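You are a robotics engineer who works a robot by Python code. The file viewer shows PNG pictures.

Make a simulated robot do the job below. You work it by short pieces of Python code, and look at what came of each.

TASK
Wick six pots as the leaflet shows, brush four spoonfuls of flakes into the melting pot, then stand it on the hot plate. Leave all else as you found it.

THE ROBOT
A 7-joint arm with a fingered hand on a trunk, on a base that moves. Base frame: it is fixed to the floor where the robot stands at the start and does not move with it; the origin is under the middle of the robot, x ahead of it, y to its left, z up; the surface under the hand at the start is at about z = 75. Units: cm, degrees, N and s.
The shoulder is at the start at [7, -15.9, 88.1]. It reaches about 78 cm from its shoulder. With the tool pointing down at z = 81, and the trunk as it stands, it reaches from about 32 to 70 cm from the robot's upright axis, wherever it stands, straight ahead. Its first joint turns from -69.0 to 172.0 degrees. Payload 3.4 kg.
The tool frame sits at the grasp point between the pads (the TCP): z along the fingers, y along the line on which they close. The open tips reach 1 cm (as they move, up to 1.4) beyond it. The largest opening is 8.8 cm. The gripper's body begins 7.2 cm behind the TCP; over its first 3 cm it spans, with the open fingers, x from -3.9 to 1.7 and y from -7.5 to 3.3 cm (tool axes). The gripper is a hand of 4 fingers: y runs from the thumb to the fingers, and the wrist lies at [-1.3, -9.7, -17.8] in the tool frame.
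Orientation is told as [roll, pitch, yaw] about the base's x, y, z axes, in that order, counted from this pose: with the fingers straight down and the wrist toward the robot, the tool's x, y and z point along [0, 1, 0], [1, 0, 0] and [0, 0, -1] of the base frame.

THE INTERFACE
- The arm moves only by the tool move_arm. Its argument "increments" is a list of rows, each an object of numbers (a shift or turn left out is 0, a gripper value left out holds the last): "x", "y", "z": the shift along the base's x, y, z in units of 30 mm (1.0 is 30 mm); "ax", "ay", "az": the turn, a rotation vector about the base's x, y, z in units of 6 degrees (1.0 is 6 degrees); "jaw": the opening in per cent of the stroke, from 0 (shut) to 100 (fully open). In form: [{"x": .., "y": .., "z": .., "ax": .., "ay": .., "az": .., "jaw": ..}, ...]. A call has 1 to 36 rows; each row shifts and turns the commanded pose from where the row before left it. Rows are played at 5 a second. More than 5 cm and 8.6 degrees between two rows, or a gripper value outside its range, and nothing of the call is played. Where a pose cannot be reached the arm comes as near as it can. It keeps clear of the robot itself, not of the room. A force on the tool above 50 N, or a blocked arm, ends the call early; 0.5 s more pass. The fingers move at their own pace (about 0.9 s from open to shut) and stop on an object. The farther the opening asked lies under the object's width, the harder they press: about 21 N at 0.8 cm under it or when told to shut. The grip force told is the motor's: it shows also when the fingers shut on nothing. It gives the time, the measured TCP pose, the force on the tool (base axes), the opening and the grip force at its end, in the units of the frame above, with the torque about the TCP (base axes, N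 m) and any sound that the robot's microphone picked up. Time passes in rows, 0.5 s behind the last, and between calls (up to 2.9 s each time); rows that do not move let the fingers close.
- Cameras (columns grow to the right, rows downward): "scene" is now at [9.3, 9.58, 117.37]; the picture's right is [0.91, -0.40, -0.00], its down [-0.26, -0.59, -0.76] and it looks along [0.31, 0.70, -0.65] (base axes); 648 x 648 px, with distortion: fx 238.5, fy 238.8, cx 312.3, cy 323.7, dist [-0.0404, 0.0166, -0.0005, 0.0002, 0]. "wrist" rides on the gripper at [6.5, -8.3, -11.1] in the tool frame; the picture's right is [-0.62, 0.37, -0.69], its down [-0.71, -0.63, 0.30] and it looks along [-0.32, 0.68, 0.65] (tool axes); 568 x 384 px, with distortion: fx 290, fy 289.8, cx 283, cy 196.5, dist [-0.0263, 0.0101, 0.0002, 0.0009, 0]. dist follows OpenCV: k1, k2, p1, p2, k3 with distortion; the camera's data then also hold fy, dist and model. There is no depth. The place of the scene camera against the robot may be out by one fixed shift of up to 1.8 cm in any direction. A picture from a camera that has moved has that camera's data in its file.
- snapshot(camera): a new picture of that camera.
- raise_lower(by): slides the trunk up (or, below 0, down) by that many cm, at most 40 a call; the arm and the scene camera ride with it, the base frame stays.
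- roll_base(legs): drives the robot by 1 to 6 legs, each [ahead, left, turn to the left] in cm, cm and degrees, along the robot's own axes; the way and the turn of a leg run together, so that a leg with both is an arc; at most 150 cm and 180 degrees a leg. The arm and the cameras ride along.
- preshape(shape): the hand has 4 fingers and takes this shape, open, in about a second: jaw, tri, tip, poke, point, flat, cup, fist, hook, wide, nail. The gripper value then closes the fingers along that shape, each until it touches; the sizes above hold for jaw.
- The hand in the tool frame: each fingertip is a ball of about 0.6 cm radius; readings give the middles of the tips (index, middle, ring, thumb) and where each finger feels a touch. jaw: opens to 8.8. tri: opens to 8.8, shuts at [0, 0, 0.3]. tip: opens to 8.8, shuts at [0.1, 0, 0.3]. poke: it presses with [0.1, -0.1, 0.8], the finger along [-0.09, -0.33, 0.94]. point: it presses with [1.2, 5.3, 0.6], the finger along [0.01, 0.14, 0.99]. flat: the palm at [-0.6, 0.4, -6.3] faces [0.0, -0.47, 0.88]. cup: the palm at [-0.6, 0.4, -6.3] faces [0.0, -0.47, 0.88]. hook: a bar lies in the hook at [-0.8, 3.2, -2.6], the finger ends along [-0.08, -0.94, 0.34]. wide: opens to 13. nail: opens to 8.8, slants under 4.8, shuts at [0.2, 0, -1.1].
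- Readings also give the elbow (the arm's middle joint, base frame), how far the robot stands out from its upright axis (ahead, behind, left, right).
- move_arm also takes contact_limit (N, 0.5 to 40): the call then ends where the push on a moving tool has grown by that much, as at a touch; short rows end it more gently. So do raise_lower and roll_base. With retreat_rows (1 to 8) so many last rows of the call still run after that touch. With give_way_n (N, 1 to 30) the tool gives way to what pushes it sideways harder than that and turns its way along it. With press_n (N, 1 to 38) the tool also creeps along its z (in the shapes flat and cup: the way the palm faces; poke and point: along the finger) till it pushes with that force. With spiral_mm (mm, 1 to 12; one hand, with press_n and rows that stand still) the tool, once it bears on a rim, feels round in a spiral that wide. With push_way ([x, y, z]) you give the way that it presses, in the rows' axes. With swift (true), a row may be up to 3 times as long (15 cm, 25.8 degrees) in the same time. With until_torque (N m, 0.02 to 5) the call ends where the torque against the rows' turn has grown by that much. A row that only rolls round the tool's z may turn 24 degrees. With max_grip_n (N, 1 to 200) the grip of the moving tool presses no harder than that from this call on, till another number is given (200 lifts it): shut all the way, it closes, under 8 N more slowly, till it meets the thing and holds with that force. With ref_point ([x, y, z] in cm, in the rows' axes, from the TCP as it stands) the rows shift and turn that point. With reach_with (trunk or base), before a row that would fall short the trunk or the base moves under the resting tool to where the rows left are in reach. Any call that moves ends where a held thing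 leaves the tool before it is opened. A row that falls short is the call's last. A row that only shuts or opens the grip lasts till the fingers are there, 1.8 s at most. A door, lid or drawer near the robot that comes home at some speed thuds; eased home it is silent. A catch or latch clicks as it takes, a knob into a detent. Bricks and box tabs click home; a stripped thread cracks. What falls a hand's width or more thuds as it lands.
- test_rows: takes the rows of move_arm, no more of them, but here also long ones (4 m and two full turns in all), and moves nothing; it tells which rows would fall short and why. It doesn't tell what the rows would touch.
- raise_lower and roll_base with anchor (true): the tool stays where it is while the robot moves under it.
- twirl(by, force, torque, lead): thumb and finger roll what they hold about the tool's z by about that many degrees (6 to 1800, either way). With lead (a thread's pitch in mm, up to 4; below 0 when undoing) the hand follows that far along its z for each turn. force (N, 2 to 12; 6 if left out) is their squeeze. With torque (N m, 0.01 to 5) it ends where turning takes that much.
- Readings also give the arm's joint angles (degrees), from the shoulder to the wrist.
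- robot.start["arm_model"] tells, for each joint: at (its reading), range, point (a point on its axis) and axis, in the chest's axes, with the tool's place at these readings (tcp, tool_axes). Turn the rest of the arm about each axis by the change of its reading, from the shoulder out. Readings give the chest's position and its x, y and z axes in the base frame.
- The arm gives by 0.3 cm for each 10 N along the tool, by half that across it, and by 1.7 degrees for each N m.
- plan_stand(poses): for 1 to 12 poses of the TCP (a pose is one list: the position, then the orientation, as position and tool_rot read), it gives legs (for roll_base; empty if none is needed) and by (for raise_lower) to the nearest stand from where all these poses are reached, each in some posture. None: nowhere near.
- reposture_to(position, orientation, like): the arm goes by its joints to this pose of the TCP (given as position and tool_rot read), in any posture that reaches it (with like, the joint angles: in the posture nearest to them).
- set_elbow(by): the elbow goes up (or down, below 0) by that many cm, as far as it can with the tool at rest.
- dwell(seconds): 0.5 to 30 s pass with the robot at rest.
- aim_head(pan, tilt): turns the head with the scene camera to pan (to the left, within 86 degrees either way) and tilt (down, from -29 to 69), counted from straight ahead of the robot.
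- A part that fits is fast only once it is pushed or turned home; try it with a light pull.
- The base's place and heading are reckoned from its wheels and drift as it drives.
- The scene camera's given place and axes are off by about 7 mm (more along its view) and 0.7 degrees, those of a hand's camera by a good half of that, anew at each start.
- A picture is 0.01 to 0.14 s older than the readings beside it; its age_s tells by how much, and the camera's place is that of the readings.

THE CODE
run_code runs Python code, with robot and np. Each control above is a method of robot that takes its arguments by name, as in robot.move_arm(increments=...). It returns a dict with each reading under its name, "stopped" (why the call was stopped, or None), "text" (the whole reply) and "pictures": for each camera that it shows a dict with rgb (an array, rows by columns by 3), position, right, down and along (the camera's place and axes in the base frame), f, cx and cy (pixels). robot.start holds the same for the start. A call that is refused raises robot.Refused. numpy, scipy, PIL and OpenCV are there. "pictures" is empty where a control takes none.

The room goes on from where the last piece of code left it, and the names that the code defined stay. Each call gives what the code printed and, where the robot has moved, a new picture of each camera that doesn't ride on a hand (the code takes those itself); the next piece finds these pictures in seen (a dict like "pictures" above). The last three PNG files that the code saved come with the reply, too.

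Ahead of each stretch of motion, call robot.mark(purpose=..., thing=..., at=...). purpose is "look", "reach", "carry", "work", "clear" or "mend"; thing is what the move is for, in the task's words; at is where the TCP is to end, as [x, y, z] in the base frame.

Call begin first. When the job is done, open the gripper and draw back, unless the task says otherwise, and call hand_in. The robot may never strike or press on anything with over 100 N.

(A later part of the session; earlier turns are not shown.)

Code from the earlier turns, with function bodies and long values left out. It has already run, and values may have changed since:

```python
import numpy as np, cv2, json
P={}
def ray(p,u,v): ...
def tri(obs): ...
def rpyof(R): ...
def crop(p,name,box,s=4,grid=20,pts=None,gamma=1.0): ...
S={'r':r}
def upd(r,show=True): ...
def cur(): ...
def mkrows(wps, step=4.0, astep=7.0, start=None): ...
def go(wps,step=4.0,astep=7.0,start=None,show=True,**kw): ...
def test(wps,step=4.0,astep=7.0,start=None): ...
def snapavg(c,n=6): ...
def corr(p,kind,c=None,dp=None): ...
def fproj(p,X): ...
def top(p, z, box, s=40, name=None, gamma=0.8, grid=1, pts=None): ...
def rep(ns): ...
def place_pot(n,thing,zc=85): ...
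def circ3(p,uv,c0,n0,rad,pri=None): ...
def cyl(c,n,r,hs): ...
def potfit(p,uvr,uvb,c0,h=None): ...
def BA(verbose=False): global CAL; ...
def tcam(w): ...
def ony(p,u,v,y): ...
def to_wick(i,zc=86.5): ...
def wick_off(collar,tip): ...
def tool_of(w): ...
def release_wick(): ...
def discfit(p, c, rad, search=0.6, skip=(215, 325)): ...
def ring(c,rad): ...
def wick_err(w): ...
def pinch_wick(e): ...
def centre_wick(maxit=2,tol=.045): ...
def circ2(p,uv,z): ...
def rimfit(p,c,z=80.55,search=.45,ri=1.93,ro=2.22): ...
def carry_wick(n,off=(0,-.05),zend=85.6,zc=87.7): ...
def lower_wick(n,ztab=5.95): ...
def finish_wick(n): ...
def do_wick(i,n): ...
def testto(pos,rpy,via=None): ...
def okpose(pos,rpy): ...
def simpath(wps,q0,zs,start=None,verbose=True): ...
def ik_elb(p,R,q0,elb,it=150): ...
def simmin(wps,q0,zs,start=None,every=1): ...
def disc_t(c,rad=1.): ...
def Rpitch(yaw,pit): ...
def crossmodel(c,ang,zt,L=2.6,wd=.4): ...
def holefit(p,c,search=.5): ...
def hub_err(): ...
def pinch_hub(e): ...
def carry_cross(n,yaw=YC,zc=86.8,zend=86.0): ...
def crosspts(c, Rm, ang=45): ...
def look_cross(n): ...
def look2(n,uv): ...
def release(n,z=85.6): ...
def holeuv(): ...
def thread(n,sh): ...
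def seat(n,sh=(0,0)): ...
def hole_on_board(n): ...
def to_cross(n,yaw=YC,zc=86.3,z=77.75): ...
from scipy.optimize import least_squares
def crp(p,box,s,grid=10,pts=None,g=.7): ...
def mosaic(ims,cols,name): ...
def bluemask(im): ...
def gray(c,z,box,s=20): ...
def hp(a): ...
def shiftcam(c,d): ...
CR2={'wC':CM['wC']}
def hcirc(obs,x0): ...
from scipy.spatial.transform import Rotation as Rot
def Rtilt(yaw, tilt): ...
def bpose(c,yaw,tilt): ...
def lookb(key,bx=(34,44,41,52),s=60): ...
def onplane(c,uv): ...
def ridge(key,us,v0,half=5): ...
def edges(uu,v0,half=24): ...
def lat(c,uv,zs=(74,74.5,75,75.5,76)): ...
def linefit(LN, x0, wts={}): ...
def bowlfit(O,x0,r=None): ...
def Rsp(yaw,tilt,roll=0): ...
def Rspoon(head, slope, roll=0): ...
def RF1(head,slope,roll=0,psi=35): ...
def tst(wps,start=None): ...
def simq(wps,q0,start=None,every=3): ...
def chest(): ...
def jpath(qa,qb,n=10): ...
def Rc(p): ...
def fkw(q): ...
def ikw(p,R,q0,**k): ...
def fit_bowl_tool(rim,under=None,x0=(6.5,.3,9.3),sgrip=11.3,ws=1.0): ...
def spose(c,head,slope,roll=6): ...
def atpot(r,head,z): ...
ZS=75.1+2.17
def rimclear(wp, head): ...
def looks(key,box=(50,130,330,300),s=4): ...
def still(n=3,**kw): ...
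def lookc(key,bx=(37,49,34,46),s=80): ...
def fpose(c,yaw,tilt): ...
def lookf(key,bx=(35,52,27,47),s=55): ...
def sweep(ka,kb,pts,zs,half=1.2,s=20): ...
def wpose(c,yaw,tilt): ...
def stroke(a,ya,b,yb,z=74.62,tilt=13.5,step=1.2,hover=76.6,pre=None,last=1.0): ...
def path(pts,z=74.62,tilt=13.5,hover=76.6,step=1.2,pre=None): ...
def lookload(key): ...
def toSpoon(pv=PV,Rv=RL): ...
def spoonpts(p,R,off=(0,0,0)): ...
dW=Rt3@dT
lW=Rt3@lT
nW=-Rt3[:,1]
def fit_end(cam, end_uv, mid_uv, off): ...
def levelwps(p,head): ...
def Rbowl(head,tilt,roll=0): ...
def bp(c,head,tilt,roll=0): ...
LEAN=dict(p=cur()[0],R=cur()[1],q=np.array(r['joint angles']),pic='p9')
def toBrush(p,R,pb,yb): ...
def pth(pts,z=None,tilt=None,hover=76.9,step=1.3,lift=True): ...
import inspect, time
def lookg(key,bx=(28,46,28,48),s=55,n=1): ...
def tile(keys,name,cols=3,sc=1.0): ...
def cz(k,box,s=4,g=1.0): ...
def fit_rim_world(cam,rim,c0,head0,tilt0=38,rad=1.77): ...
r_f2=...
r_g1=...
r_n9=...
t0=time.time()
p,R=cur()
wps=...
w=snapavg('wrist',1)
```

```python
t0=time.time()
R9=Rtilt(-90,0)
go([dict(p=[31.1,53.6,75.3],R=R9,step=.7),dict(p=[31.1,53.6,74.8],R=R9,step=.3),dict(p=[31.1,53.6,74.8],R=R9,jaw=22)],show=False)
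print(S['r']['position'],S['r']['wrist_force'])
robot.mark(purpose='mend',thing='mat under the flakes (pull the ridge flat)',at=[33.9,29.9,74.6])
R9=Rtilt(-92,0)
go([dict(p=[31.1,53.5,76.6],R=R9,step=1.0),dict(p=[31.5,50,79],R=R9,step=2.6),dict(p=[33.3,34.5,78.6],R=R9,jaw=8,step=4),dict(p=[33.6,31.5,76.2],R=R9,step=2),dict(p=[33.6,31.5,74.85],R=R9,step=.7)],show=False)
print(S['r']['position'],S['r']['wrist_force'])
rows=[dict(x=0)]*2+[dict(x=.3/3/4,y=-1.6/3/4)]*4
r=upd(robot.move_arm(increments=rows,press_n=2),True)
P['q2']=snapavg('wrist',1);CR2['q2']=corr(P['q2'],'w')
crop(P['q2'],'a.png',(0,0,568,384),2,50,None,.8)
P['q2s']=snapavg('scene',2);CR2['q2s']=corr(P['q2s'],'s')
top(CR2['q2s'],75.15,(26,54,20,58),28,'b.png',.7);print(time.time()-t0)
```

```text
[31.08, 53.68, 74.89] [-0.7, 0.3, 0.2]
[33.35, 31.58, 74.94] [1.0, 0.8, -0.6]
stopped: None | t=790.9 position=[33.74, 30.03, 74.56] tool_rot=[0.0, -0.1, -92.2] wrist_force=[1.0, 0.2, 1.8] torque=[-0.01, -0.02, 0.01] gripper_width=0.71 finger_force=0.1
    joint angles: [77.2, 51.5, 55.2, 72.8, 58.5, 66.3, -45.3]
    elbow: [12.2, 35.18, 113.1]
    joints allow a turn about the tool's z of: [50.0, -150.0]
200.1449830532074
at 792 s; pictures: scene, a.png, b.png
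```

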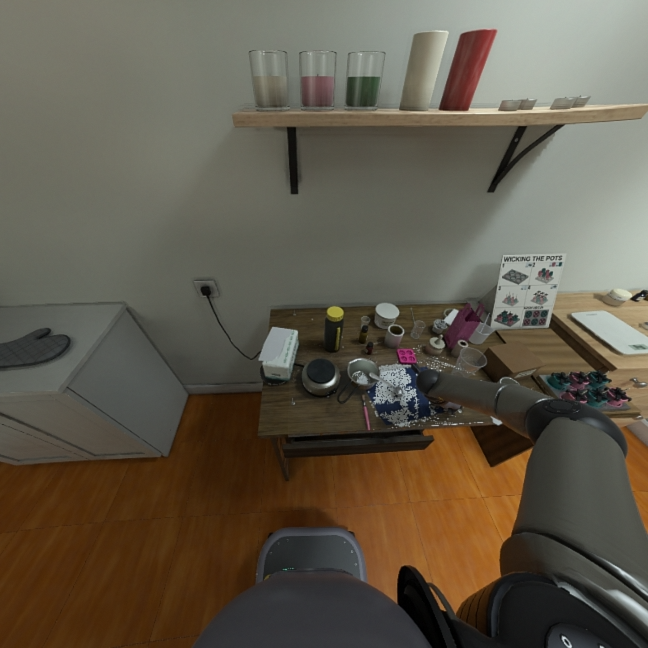

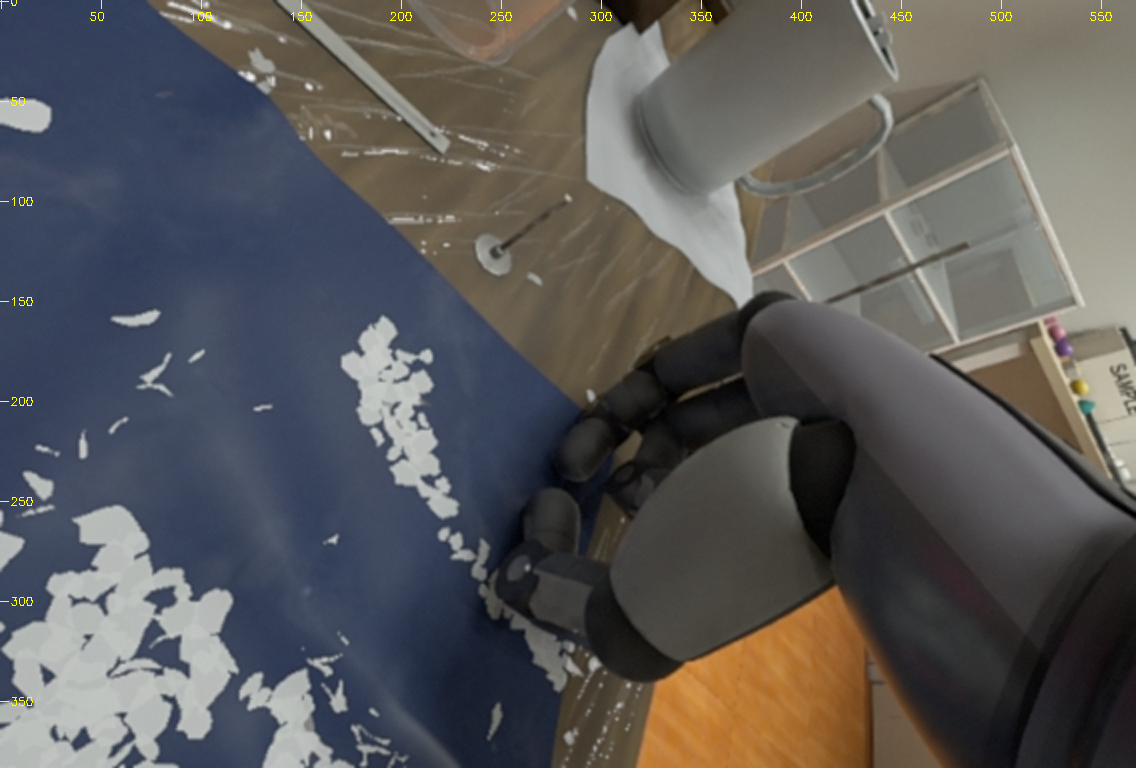

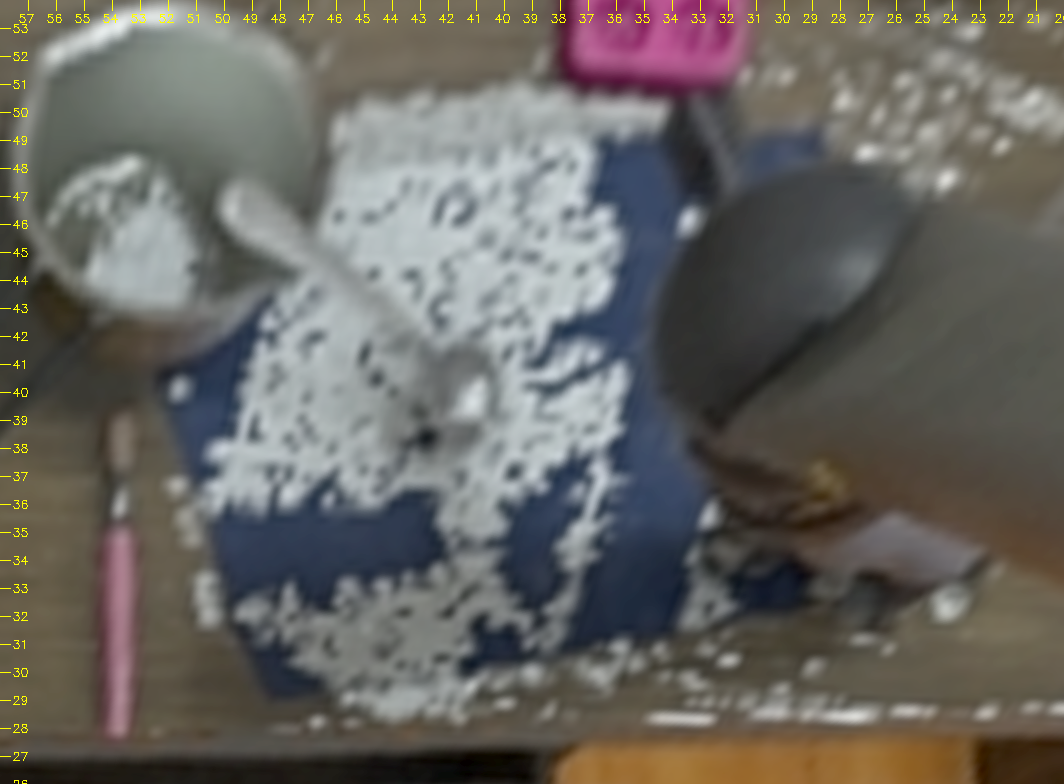

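```python
print(dW,lW,nW)
RLn=LEAN['R'];pL=LEAN['p']
for nm in ('dump',): print(nm, globals().get(nm))
print(rpyof(RF1(-114,30,6)),rpyof(RLn))
from scipy.optimize import least_squares
f=least_squares(lambda x: Rot.from_matrix(RF1(*x)@RLn.T).as_rotvec(),[-114,30,6]);print(f.x)
```

```text
[-0.08 -0.83 -0.55] [-0.98  0.16 -0.09] [-0.16 -0.54  0.83]
dump [{'p': [np.float64(42.873868471651356), np.float64(64.09929800439969), np.float64(87.51720991251239)], 'R': array([[-0.73,  0.12,  0.68],
       [-0.69, -0.09, -0.72],
       [-0.03, -0.99,  0.15]]), 'step': 2.2}, {'p': [np.float64(42.54893226314854), np.float64(64.01425627832555), np.float64(88.5664279924052)], 'R': array([[-0.71,  0.04,  0.7 ],
       [-0.64,  0.35, -0.68],
       [-0.28, -0.93, -0.22]]), 'step': 2, 'astep': 7}, {'p': [np.float64(42.99208223348421), np.float64(61.80102790819673), np.float64(89.9448954573852)], 'R': array([[-0.74, -0.02,  0.67],
       [-0.48,  0.71, -0.51],
       [-0.47, -0.7 , -0.54]]), 'step': 2, 'astep': 6}, {'p': [np.float64(43.64984353939841), np.float64(57.770678172317524), np.float64(91.47321013386312)], 'R': array([[-0.78, -0.06,  0.62],
       [-0.27,  0.93, -0.26],
       [-0.56, -0.37, -0.74]]), 'step': 2, 'astep': 6}]
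[-45.26  59.46  54.13] [-33.9  61.5  71.1]
[-110.15   28.49   -0.6 ]
at 792 s; pictures: none, as the robot has not moved
```

```python
t0=time.time()
robot.mark(purpose='reach',thing='spoon',at=[43.1,51.1,82.2])
p,R=cur()
go([dict(p=p+[.05,-.3,.05],R=R),dict(p=p+[.05,-.3,1.3],R=R,step=.7),dict(p=[33.6,34,79.5],R=R,step=2.6),dict(p=[33.5,42,82],R=Rtilt(-100,0),step=4.3)],show=False)
upd(robot.preshape(shape='tip'),False)
RA=RF1(-110.5,27.5,-.6);pA=pL+[.1,.15,-.05]
wps=toSpoon(np.array([41.2,55.4,88.5]),RA);wps[0]['p']=[34,45,85]
wps+=[dict(p=pA-3.3*RA[:,2],R=RA,jaw=20,step=2.5)]
t=test(wps,4.5,8.4);print(time.time()-t0)
```

```text
25 every row is in reach
fingertips at the last pose, as now bent (base frame): [[43.2, 56.1, 79.2], [41.8, 57.6, 85.6], [42.9, 58.3, 86.5], [41.6, 51.8, 87.9]]
101.64787983894348
at 796 s; pictures: scene
```

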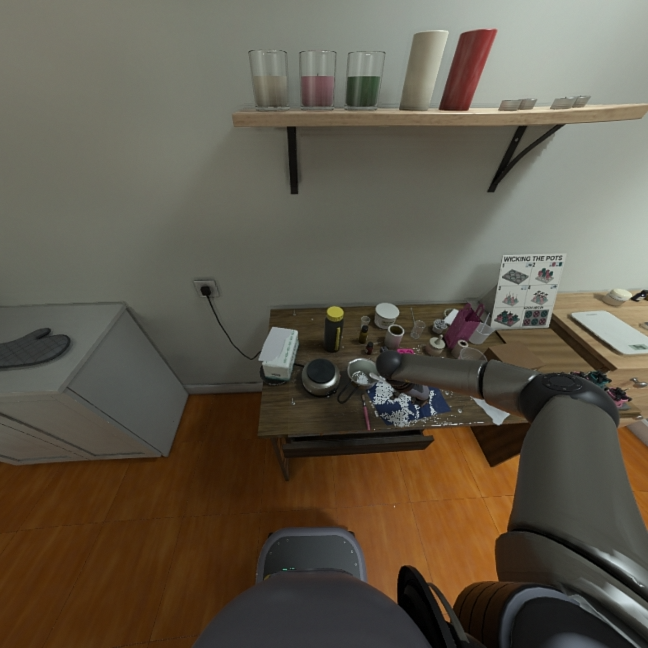

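```python
t0=time.time()
HB=np.array([[0,1.6,.5],[0,-1.6,.5],[.5,4.3,-3.5],[-3.1,3,-4.5],[0,-4.4,-4],[-3.9,3.3,-7.2],[1.7,3.3,-7.2],[-3.9,-7.5,-7.2],[1.7,-7.5,-7.2],[6.5,-8.3,-11.1],[-1.3,-9.7,-17.8]])
def sweep(wps,step=4.5,astep=8.4,start=None):
    rows=mkrows(wps,step,astep,start);p,R=cur() if start is None else start;out=[]
    for row in rows:
        p=p+3*np.array([row['x'],row['y'],row['z']]);R=Rot.from_rotvec(6*np.array([row['ax'],row['ay'],row['az']]),degrees=True).as_matrix()@R
        out.append(p+HB@R.T)
    return np.array(out)
X=sweep(wps)
seg=np.linspace([39.3,42.8,77],[43.5,52,82.8],20)
dm=[np.min(np.linalg.norm(x[:,None]-seg[None],axis=2)) for x in X]
print(np.round(dm,1));print(np.round(X[:,:,2].min(1),1))
if min(dm[:-2])>2.5 and X[:-3,:,2].min()>81.4:
    go(wps,4.5,8.4)
    w=snapavg('wrist',2);P['q3']=w
    tc=tcam(w)
    crop(w,'a.png',(60,140,380,340),4,10,None,.8)
    crop(P['p3'],'b.png',(60,140,380,340),4,10,None,.8)
print(time.time()-t0)
```

```text
[ 7.6  8.2  8.3  8.5  8.7  8.9  9.1  9.3  9.6 10.1  9.8  9.5  9.2  8.8  8.3  7.8  7.3  6.9  6.6  6.2  6.   5.8  4.3  3.2  2.5]
[82.8 84.4 84.9 85.4 85.9 86.3 86.8 87.3 87.8 88.3 88.1 87.9 87.8 87.7 87.5 87.3 86.9 86.6 86.4 86.1 86.  85.9 84.2 82.5 80.9]
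stopped: None | t=804.1 position=[42.21, 54.26, 83.76] tool_rot=[-33.8, 62.3, 70.8] wrist_force=[-0.1, 0.2, 0.4] torque=[-0.01, -0.01, -0.02] gripper_width=1.66 finger_force=0.1
    joint angles: [71.0, 27.2, 81.6, 78.6, 44.8, 82.8, 144.1]
    elbow: [18.66, 45.3, 110.01]
    joints allow a turn about the tool's z of: [60.0, -60.0]
85.46647238731384
at 805 s; pictures: scene, a.png, b.png
```

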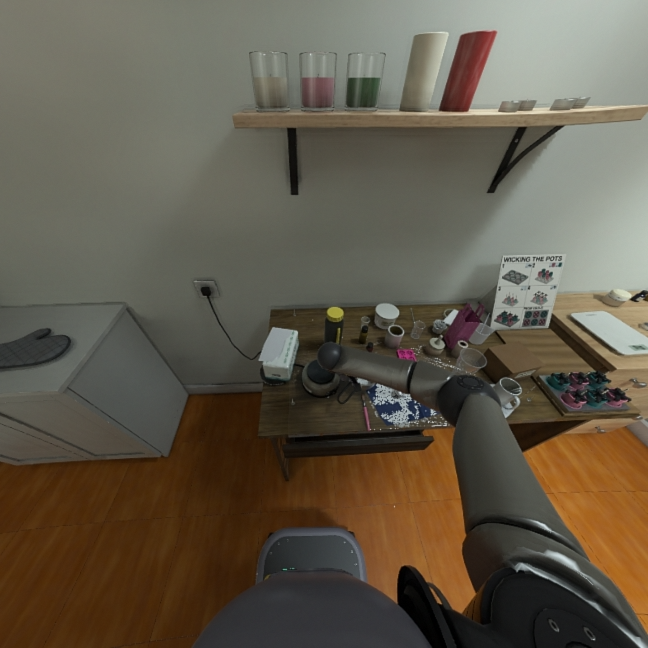

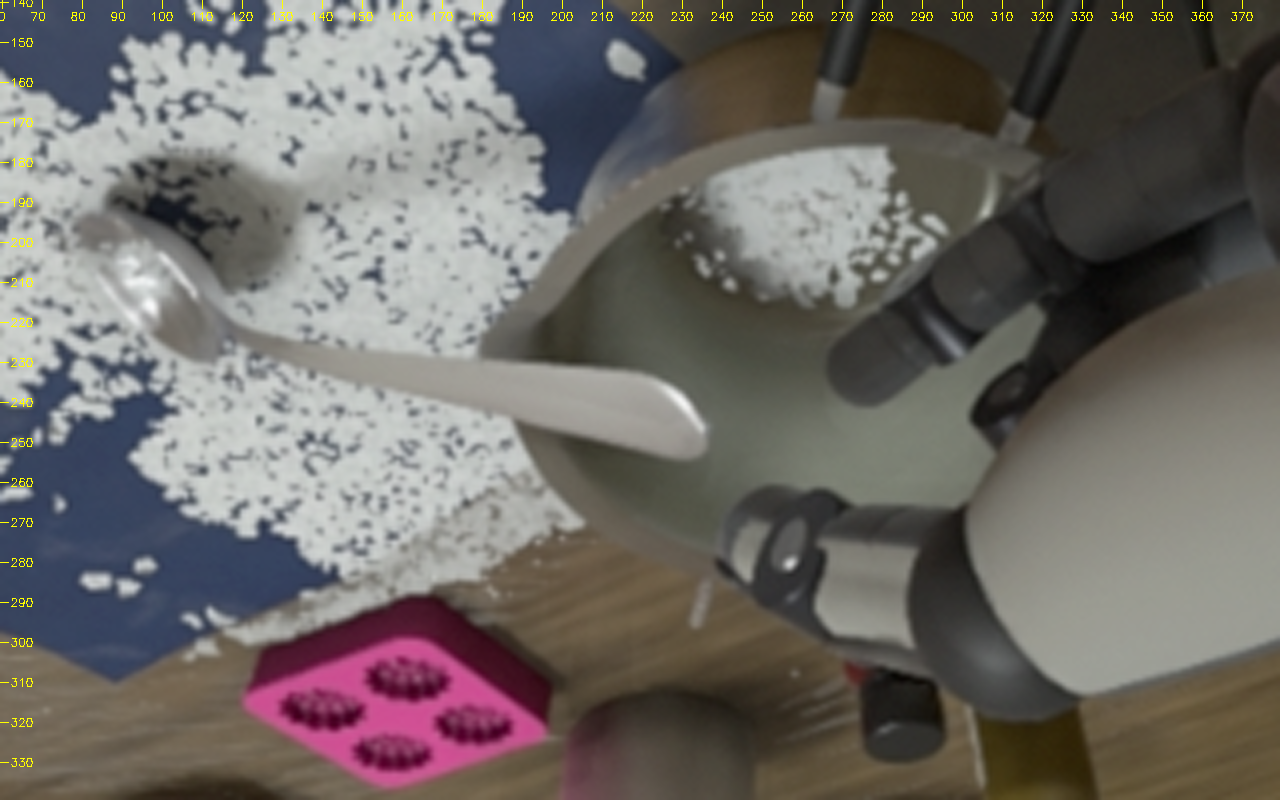

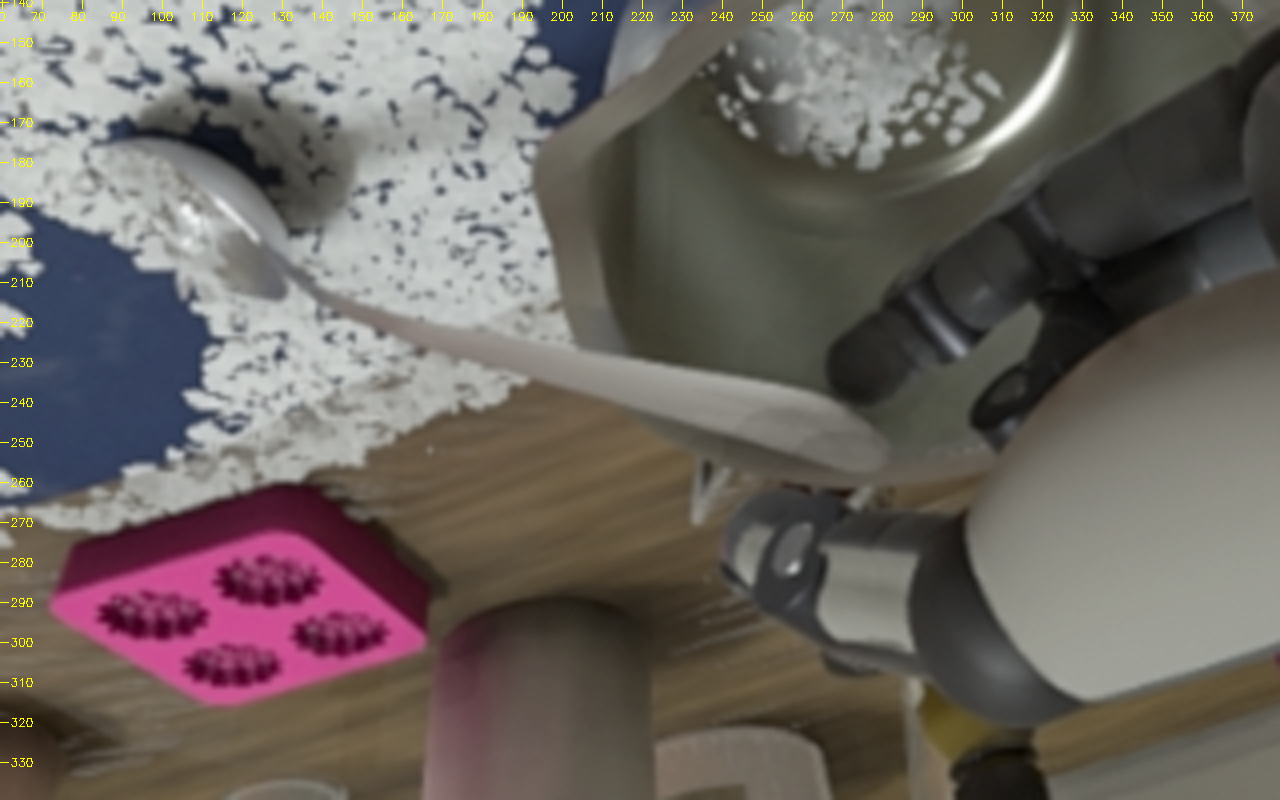

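```python
dT=np.array([np.sin(np.radians(35)),0,np.cos(np.radians(35))]);lT=np.array([dT[2],0,-dT[0]]);g_=np.array([.05,0,.28])
tc=tcam(P['q3'])
print('ideal end px',fproj(tc,np.array([g_-dT,g_-1.2*dT,g_+2*dT])))
for k in ('q3','p9','p3','p2','p1'): CR2[k]=corr(P[k],'w')
print(tri([(CR2['q3'],236.5,249),(CR2['p9'],279,248)]))
crop(P['p9'],'a.png',(60,140,380,340),4,10,None,.8)
crop(P['n3'],'b.png',(80,0,280,120),6,10,None,.8)
for k in ('q3','p9','p3'): print(k,tool_of(P[k]))
```

```text
ideal end px [[281.79 254.11]
 [285.45 255.03]
 [230.91 241.26]]
(array([43.48, 51.47, 81.63]), [array([-0. ,  2.9]), array([-0.1, -3.3])])
q3 (array([42.19, 54.24, 83.69]), array([[-0.95,  0.15,  0.29],
       [-0.19,  0.44, -0.88],
       [-0.26, -0.88, -0.39]]))
p9 (array([42.88, 51.09, 82.21]), array([[-0.94,  0.16,  0.29],
       [-0.2 ,  0.45, -0.87],
       [-0.27, -0.88, -0.4 ]]))
p3 (array([44.84, 51.18, 82.57]), array([[-0.86,  0.18,  0.47],
       [-0.33,  0.51, -0.79],
       [-0.38, -0.84, -0.38]]))
at 805 s; pictures: a.png, b.png
```

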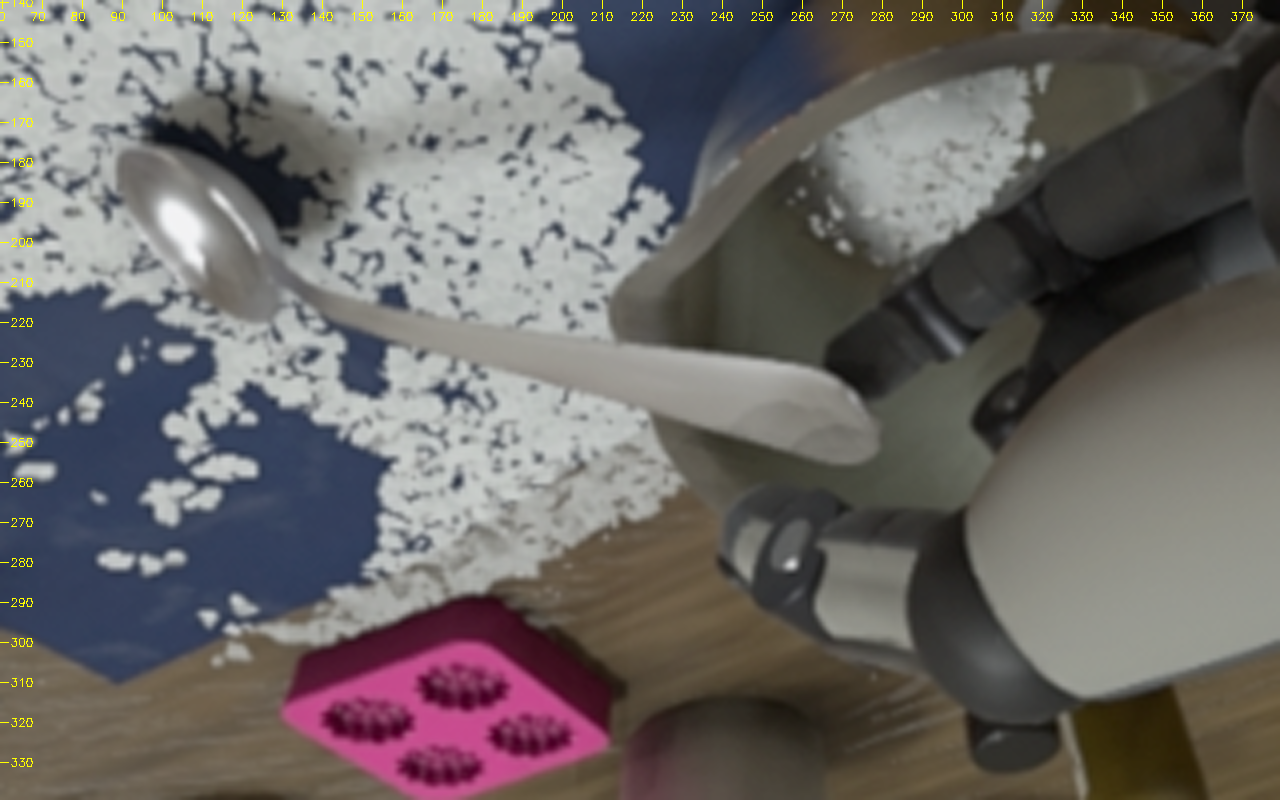

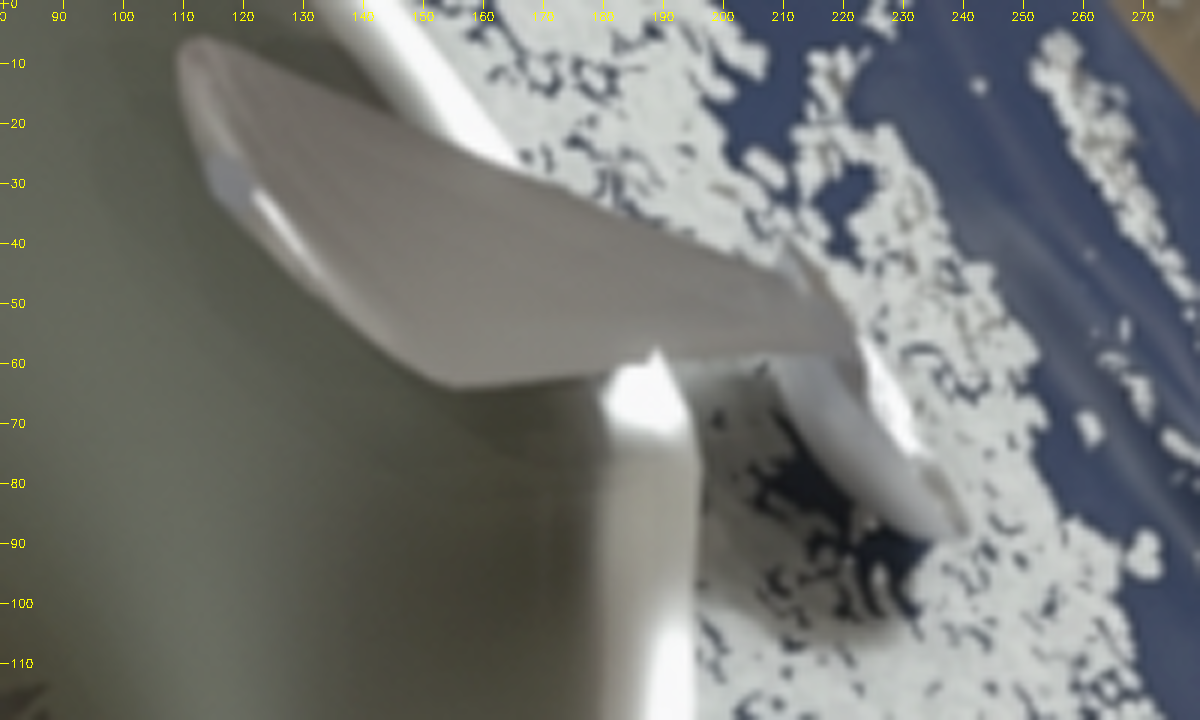

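```python
print(tri([(CR2['q3'],236.5,249),(CR2['n3'],116,28)]))
print(tri([(CR2['p9'],279,248),(CR2['n3'],116,28)]))
pt,Rt=tool_of(P['p9']);print('ideal E in p9',pt+Rt@(g_-dT))
o,d=ray(CR2['q3'],236.5,249)
for z in (81.6,81.9,82.2,82.5): print(o+d*(z-o[2])/d[2])
o,d=ray(CR2['p9'],279,248)
for z in (81.6,81.9,82.2,82.5): print('p9',o+d*(z-o[2])/d[2])
o,d=ray(CR2['p3'],281.5,253);pt,Rt=tool_of(P['p3']);print('ideal E in p3',pt+Rt@(g_-dT))
print(tri([(CR2['p3'],281.5,253),(CR2['p4'] if 'p4' in CR2 else corr(P['p4'],'w'),281.5,253)]) if False else '')
print(CR2['p9']['position'],P['p9']['position'])
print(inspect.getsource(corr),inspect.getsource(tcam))
```

```text
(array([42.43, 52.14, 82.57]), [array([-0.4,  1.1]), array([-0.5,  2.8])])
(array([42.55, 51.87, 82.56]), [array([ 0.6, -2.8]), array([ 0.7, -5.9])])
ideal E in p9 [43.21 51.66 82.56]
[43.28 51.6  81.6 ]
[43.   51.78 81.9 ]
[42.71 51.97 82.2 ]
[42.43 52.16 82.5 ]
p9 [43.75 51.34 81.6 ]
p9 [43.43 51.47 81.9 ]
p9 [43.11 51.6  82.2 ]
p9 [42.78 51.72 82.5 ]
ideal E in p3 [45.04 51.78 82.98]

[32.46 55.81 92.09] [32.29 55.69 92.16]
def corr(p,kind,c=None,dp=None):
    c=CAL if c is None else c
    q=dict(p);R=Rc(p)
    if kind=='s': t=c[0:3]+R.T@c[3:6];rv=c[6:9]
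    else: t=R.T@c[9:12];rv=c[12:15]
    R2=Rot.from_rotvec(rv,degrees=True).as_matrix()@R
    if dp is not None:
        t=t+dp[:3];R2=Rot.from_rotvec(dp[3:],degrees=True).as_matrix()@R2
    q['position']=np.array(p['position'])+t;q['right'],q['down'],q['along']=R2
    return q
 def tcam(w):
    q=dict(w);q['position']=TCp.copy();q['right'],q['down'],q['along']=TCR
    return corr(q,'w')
at 805 s; pictures: none, as the robot has not moved
```

```python
t0=time.time()
E=np.array([42.55,52.05,82.45]);RA=RF1(-109,27.5,0);pA=E-RA@(g_-dT);print(pA)
go([dict(p=pA-1.6*RA[:,2],R=RA,step=1.0),dict(p=pA,R=RA,step=.6)])
w=snapavg('wrist',1);P['q4']=w;CR2['q4']=corr(w,'w')
crop(w,'a.png',(60,140,380,340),4,10,fproj(tc,spoonpts([0,0,0],np.eye(3))[24:]),.8)
print(time.time()-t0)
```

```text
[42.22 51.47 82.11]
stopped: None | t=809.0 position=[42.38, 51.24, 82.02] tool_rot=[-34.9, 62.5, 70.9] wrist_force=[0.7, 1.2, 0.6] torque=[0.02, -0.01, -0.02] gripper_width=1.81 finger_force=0.0
    touch: [[0.39, 2.98, -3.97], -, -, -]
    joint angles: [69.8, 30.5, 80.1, 78.5, 43.0, 78.5, 142.9]
    elbow: [17.94, 43.72, 109.52]
    joints allow a turn about the tool's z of: [60.0, -60.0]
113.59413599967957
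at 809 s; pictures: scene, a.png
```

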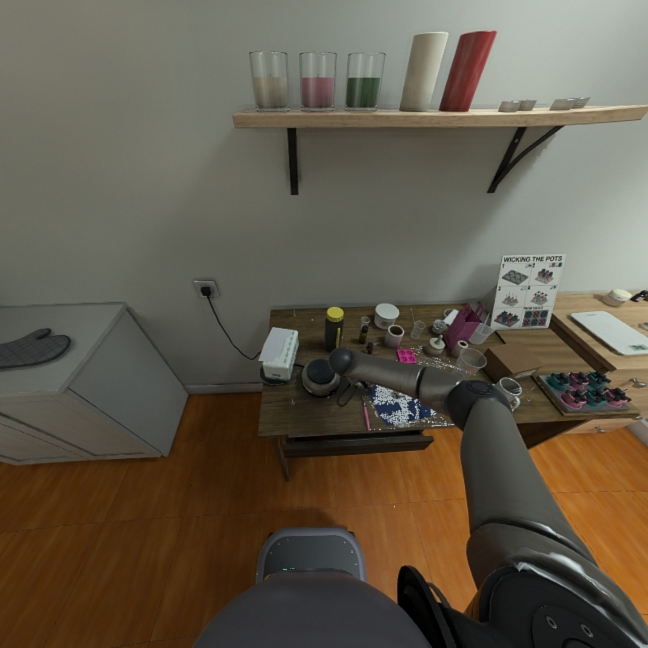

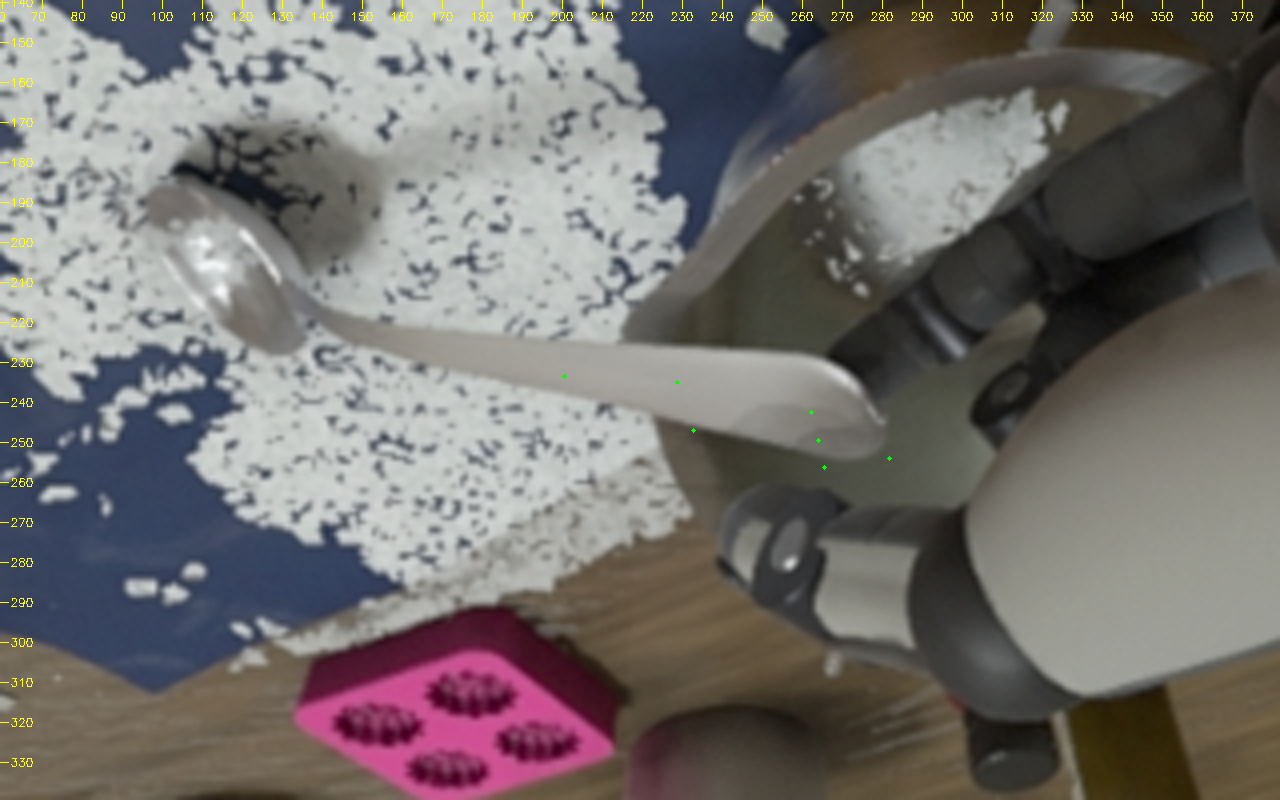

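```python
t0=time.time()
print(tri([(CR2['q4'],281,246),(CR2['n3'],116,28)]),tri([(CR2['q4'],281,246),(CR2['q3'],236.5,249)]))
p,R=cur();RA=RF1(-109.5,31,0);M=Rspoon(-109.5,31,0)
p1=p-.28*M[:,1]+.05*M[:,2]
print(p1,M[:,1])
robot.mark(purpose='reach',thing='spoon',at=list(p1))
r=go([dict(p=p1,R=RA,n=2,jaw=20),dict(p=p1,R=RA,jaw=15),dict(p=p1,R=RA,jaw=10),dict(p=p1,R=RA,jaw=5),dict(p=p1,R=RA,jaw=0)],max_grip_n=14)
w=snapavg('wrist',1);P['q5']=w;CR2['q5']=corr(w,'w')
crop(w,'a.png',(60,140,380,340),4,10,fproj(tc,spoonpts([0,0,0],np.eye(3))),.8)
crop(w,'b.png',(75,160,165,240),11,10,None,1.3)
print(time.time()-t0)
```

```text
(array([42.45, 51.84, 82.06]), [array([-1.2,  4.8]), array([-1.1, 10.3])]) (array([43.35, 51.55, 81.24]), [array([-0. ,  4.1]), array([ 0.1, -3.6])])
[42.11 51.31 82.06] [ 0.94 -0.33  0.  ]
stopped: None | t=812.5 position=[42.1, 51.46, 82.04] tool_rot=[-35.6, 59.0, 70.2] wrist_force=[0.5, -0.1, 0.7] torque=[-0.01, 0.03, 0.0] gripper_width=0.42 finger_force=14.4
    mean force: [-0.22, 0.01, 0.03]
    touch: [[0.12, 0.05, 0.15], -, -, [0.04, -0.14, 0.16]]
    joint angles: [69.7, 33.1, 81.0, 81.8, 42.7, 76.4, 144.5]
    elbow: [17.2, 42.86, 110.0]
    joints allow a turn about the tool's z of: [60.0, -70.0]
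107.0026068687439
at 813 s; pictures: scene, a.png, b.png
```

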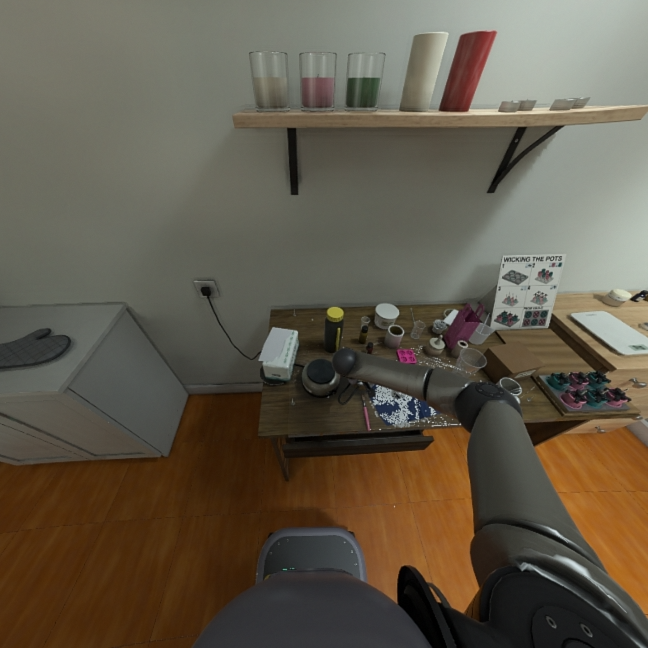

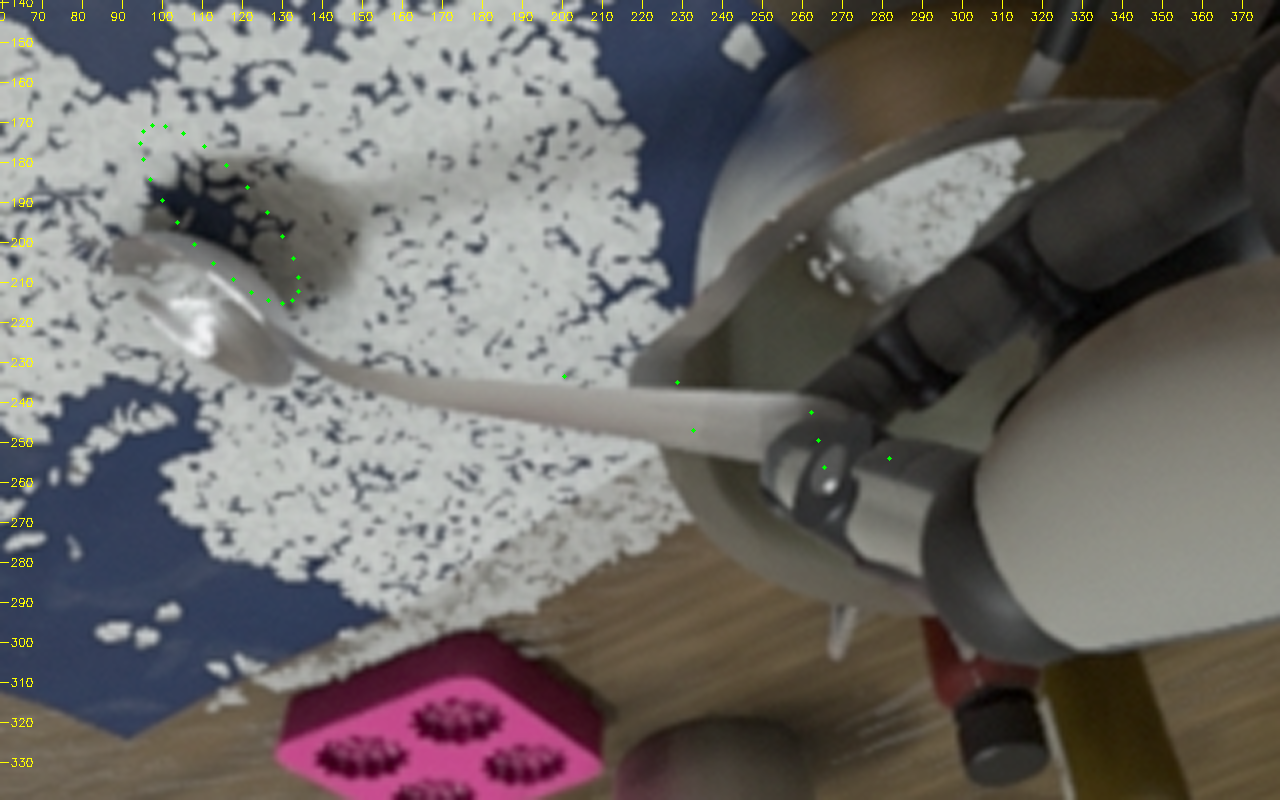

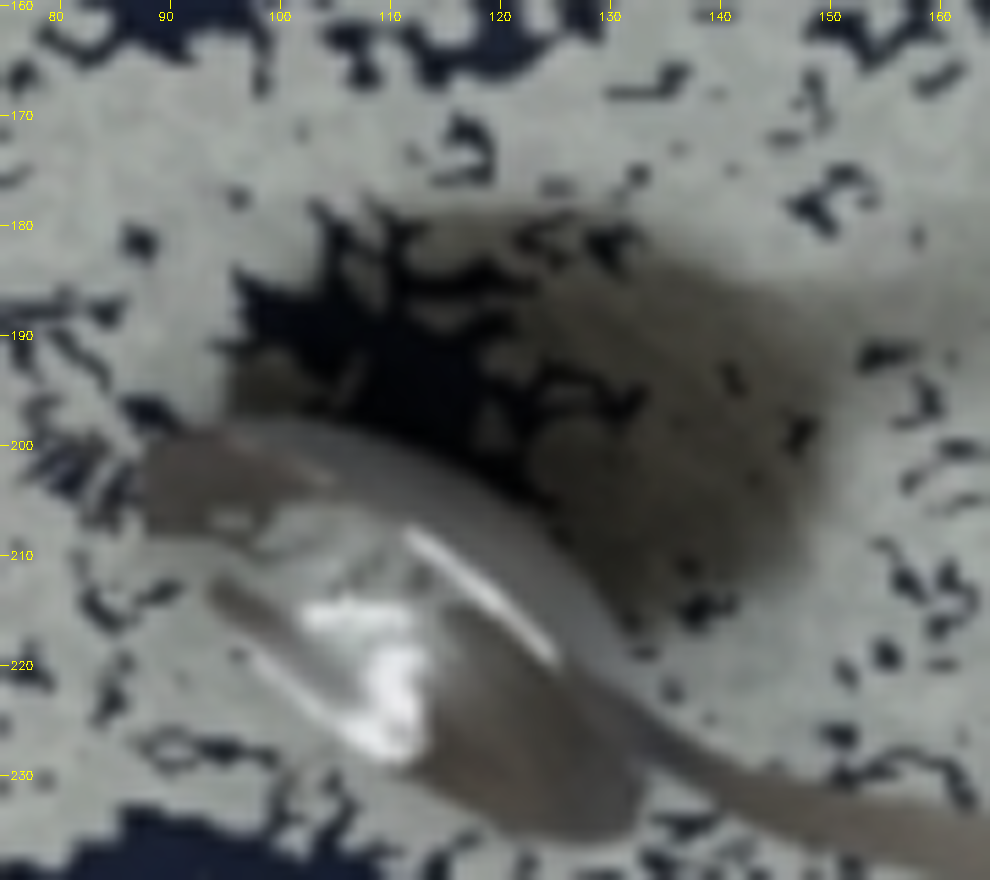

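```python
t0=time.time()
c_,n_=fit_bowl_tool([(87.5,202),(90,199),(95,199.3),(104,203),(112,208),(124,219),(131,227),(133,232),(130,236),(122,235.5),(111,230),(103,224),(96,218),(90,211),(87.5,207)])
SP=dict(cb=c_,nb=n_)
p,R=cur();cw=p+R@c_;nw=R@n_;print('bowl',cw,'normal head',np.degrees(np.arctan2(nw[1],nw[0])),'tilt',np.degrees(np.arccos(nw[2])),'sphere',cw+1.25*nw)
HD=-93
for r_,tl,dz in ((10.6,44,2.0),(10.6,47,.9),(10.7,47,-.05),(11.4,43,-.15),(12.1,39.5,-.2)):
    w_=bp(atpot(r_,HD,ZS+dz),HD,tl);print(r_,tl,np.round(w_['p'],1),rpyof(w_['R']),rimclear(w_,HD))
```

```text
centre [ 6.15 -0.31  9.84] normal [-0.03 -1.    0.04] rms 0.3028552608163931 dist 11.353714202734675
bowl [39.36 41.73 76.34] normal head -104.72758687927531 tilt 31.763462685450012 sphere [39.2  41.09 77.4 ]
10.6 44 [44.2 52.2 86.1] [-35.    46.75  83.17] (np.float64(2.39), np.float64(6.4))
10.6 47 [44.2 51.8 85.5] [-34.72  43.76  83.37] (np.float64(1.71), np.float64(6.7))
10.7 47 [44.2 51.7 84.5] [-34.72  43.76  83.37] (np.float64(0.86), np.float64(6.9))
11.4 43 [44.2 51.5 83.8] [-35.1   47.75  83.1 ] (np.float64(0.62), np.float64(7.3))
12.1 39.5 [44.2 51.2 83.1] [-35.48  51.24  82.81] (np.float64(0.44), np.float64(7.8))
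at 813 s; pictures: none, as the robot has not moved
```

```python
t0=time.time()
robot.mark(purpose='carry',thing='spoon (lean it on the pot with its lip on the mat)',at=[44.2,51.3,83.2])
p,R=cur()
wps=[dict(p=p+[0,.1,1.2],R=R,step=.7),dict(**bp(atpot(12.3,-105,ZS+2.6),-105,36),step=1.2,astep=5),dict(**bp(atpot(10.6,-95,ZS+2.2),-95,44),step=1.2,astep=5),
     dict(**bp(atpot(10.3,HD,ZS+.9),HD,48),step=.9),dict(**bp(atpot(10.35,HD,ZS-.05),HD,48),step=.5),dict(**bp(atpot(11.1,HD,ZS-.15),HD,44),step=.5),dict(**bp(atpot(11.8,HD,ZS-.2),HD,39.8),step=.45)]
print([rimclear(w_,HD) for w_ in wps[3:]])
test(wps)
go(wps)
w=snapavg('wrist',1);P['q6']=w;CR2['q6']=corr(w,'w')
crop(w,'a.png',(60,140,380,340),4,10,fproj(tc,spoonpts([0,0,0],np.eye(3))),.8)
crop(w,'b.png',(75,160,165,240),11,10,None,1.3)
print(time.time()-t0)
```

```text
[(np.float64(1.66), np.float64(6.4)), (np.float64(0.74), np.float64(6.5)), (np.float64(0.57), np.float64(7.0)), (np.float64(0.31), np.float64(7.5))]
15 every row is in reach
fingertips at the last pose, as now bent (base frame): [[44.1, 51.4, 82.7], [42.3, 54.9, 86.1], [43.2, 55.7, 87.0], [44.1, 51.0, 83.5]]
stopped: None | t=816.5 position=[44.08, 51.14, 83.33] tool_rot=[-35.5, 50.8, 82.9] wrist_force=[0.0, 0.8, -0.1] torque=[0.0, 0.04, -0.01] gripper_width=0.41 finger_force=14.1
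    touch: [[0.11, 0.11, 0.16], -, -, [-0.05, -0.08, 0.22]]
    joint angles: [69.7, 41.1, 84.1, 87.3, 44.5, 63.7, 132.6]
    elbow: [15.41, 39.25, 110.83]
    joints allow a turn about the tool's z of: [60.0, -110.0]
121.69318675994873
at 817 s; pictures: scene, a.png, b.png
```

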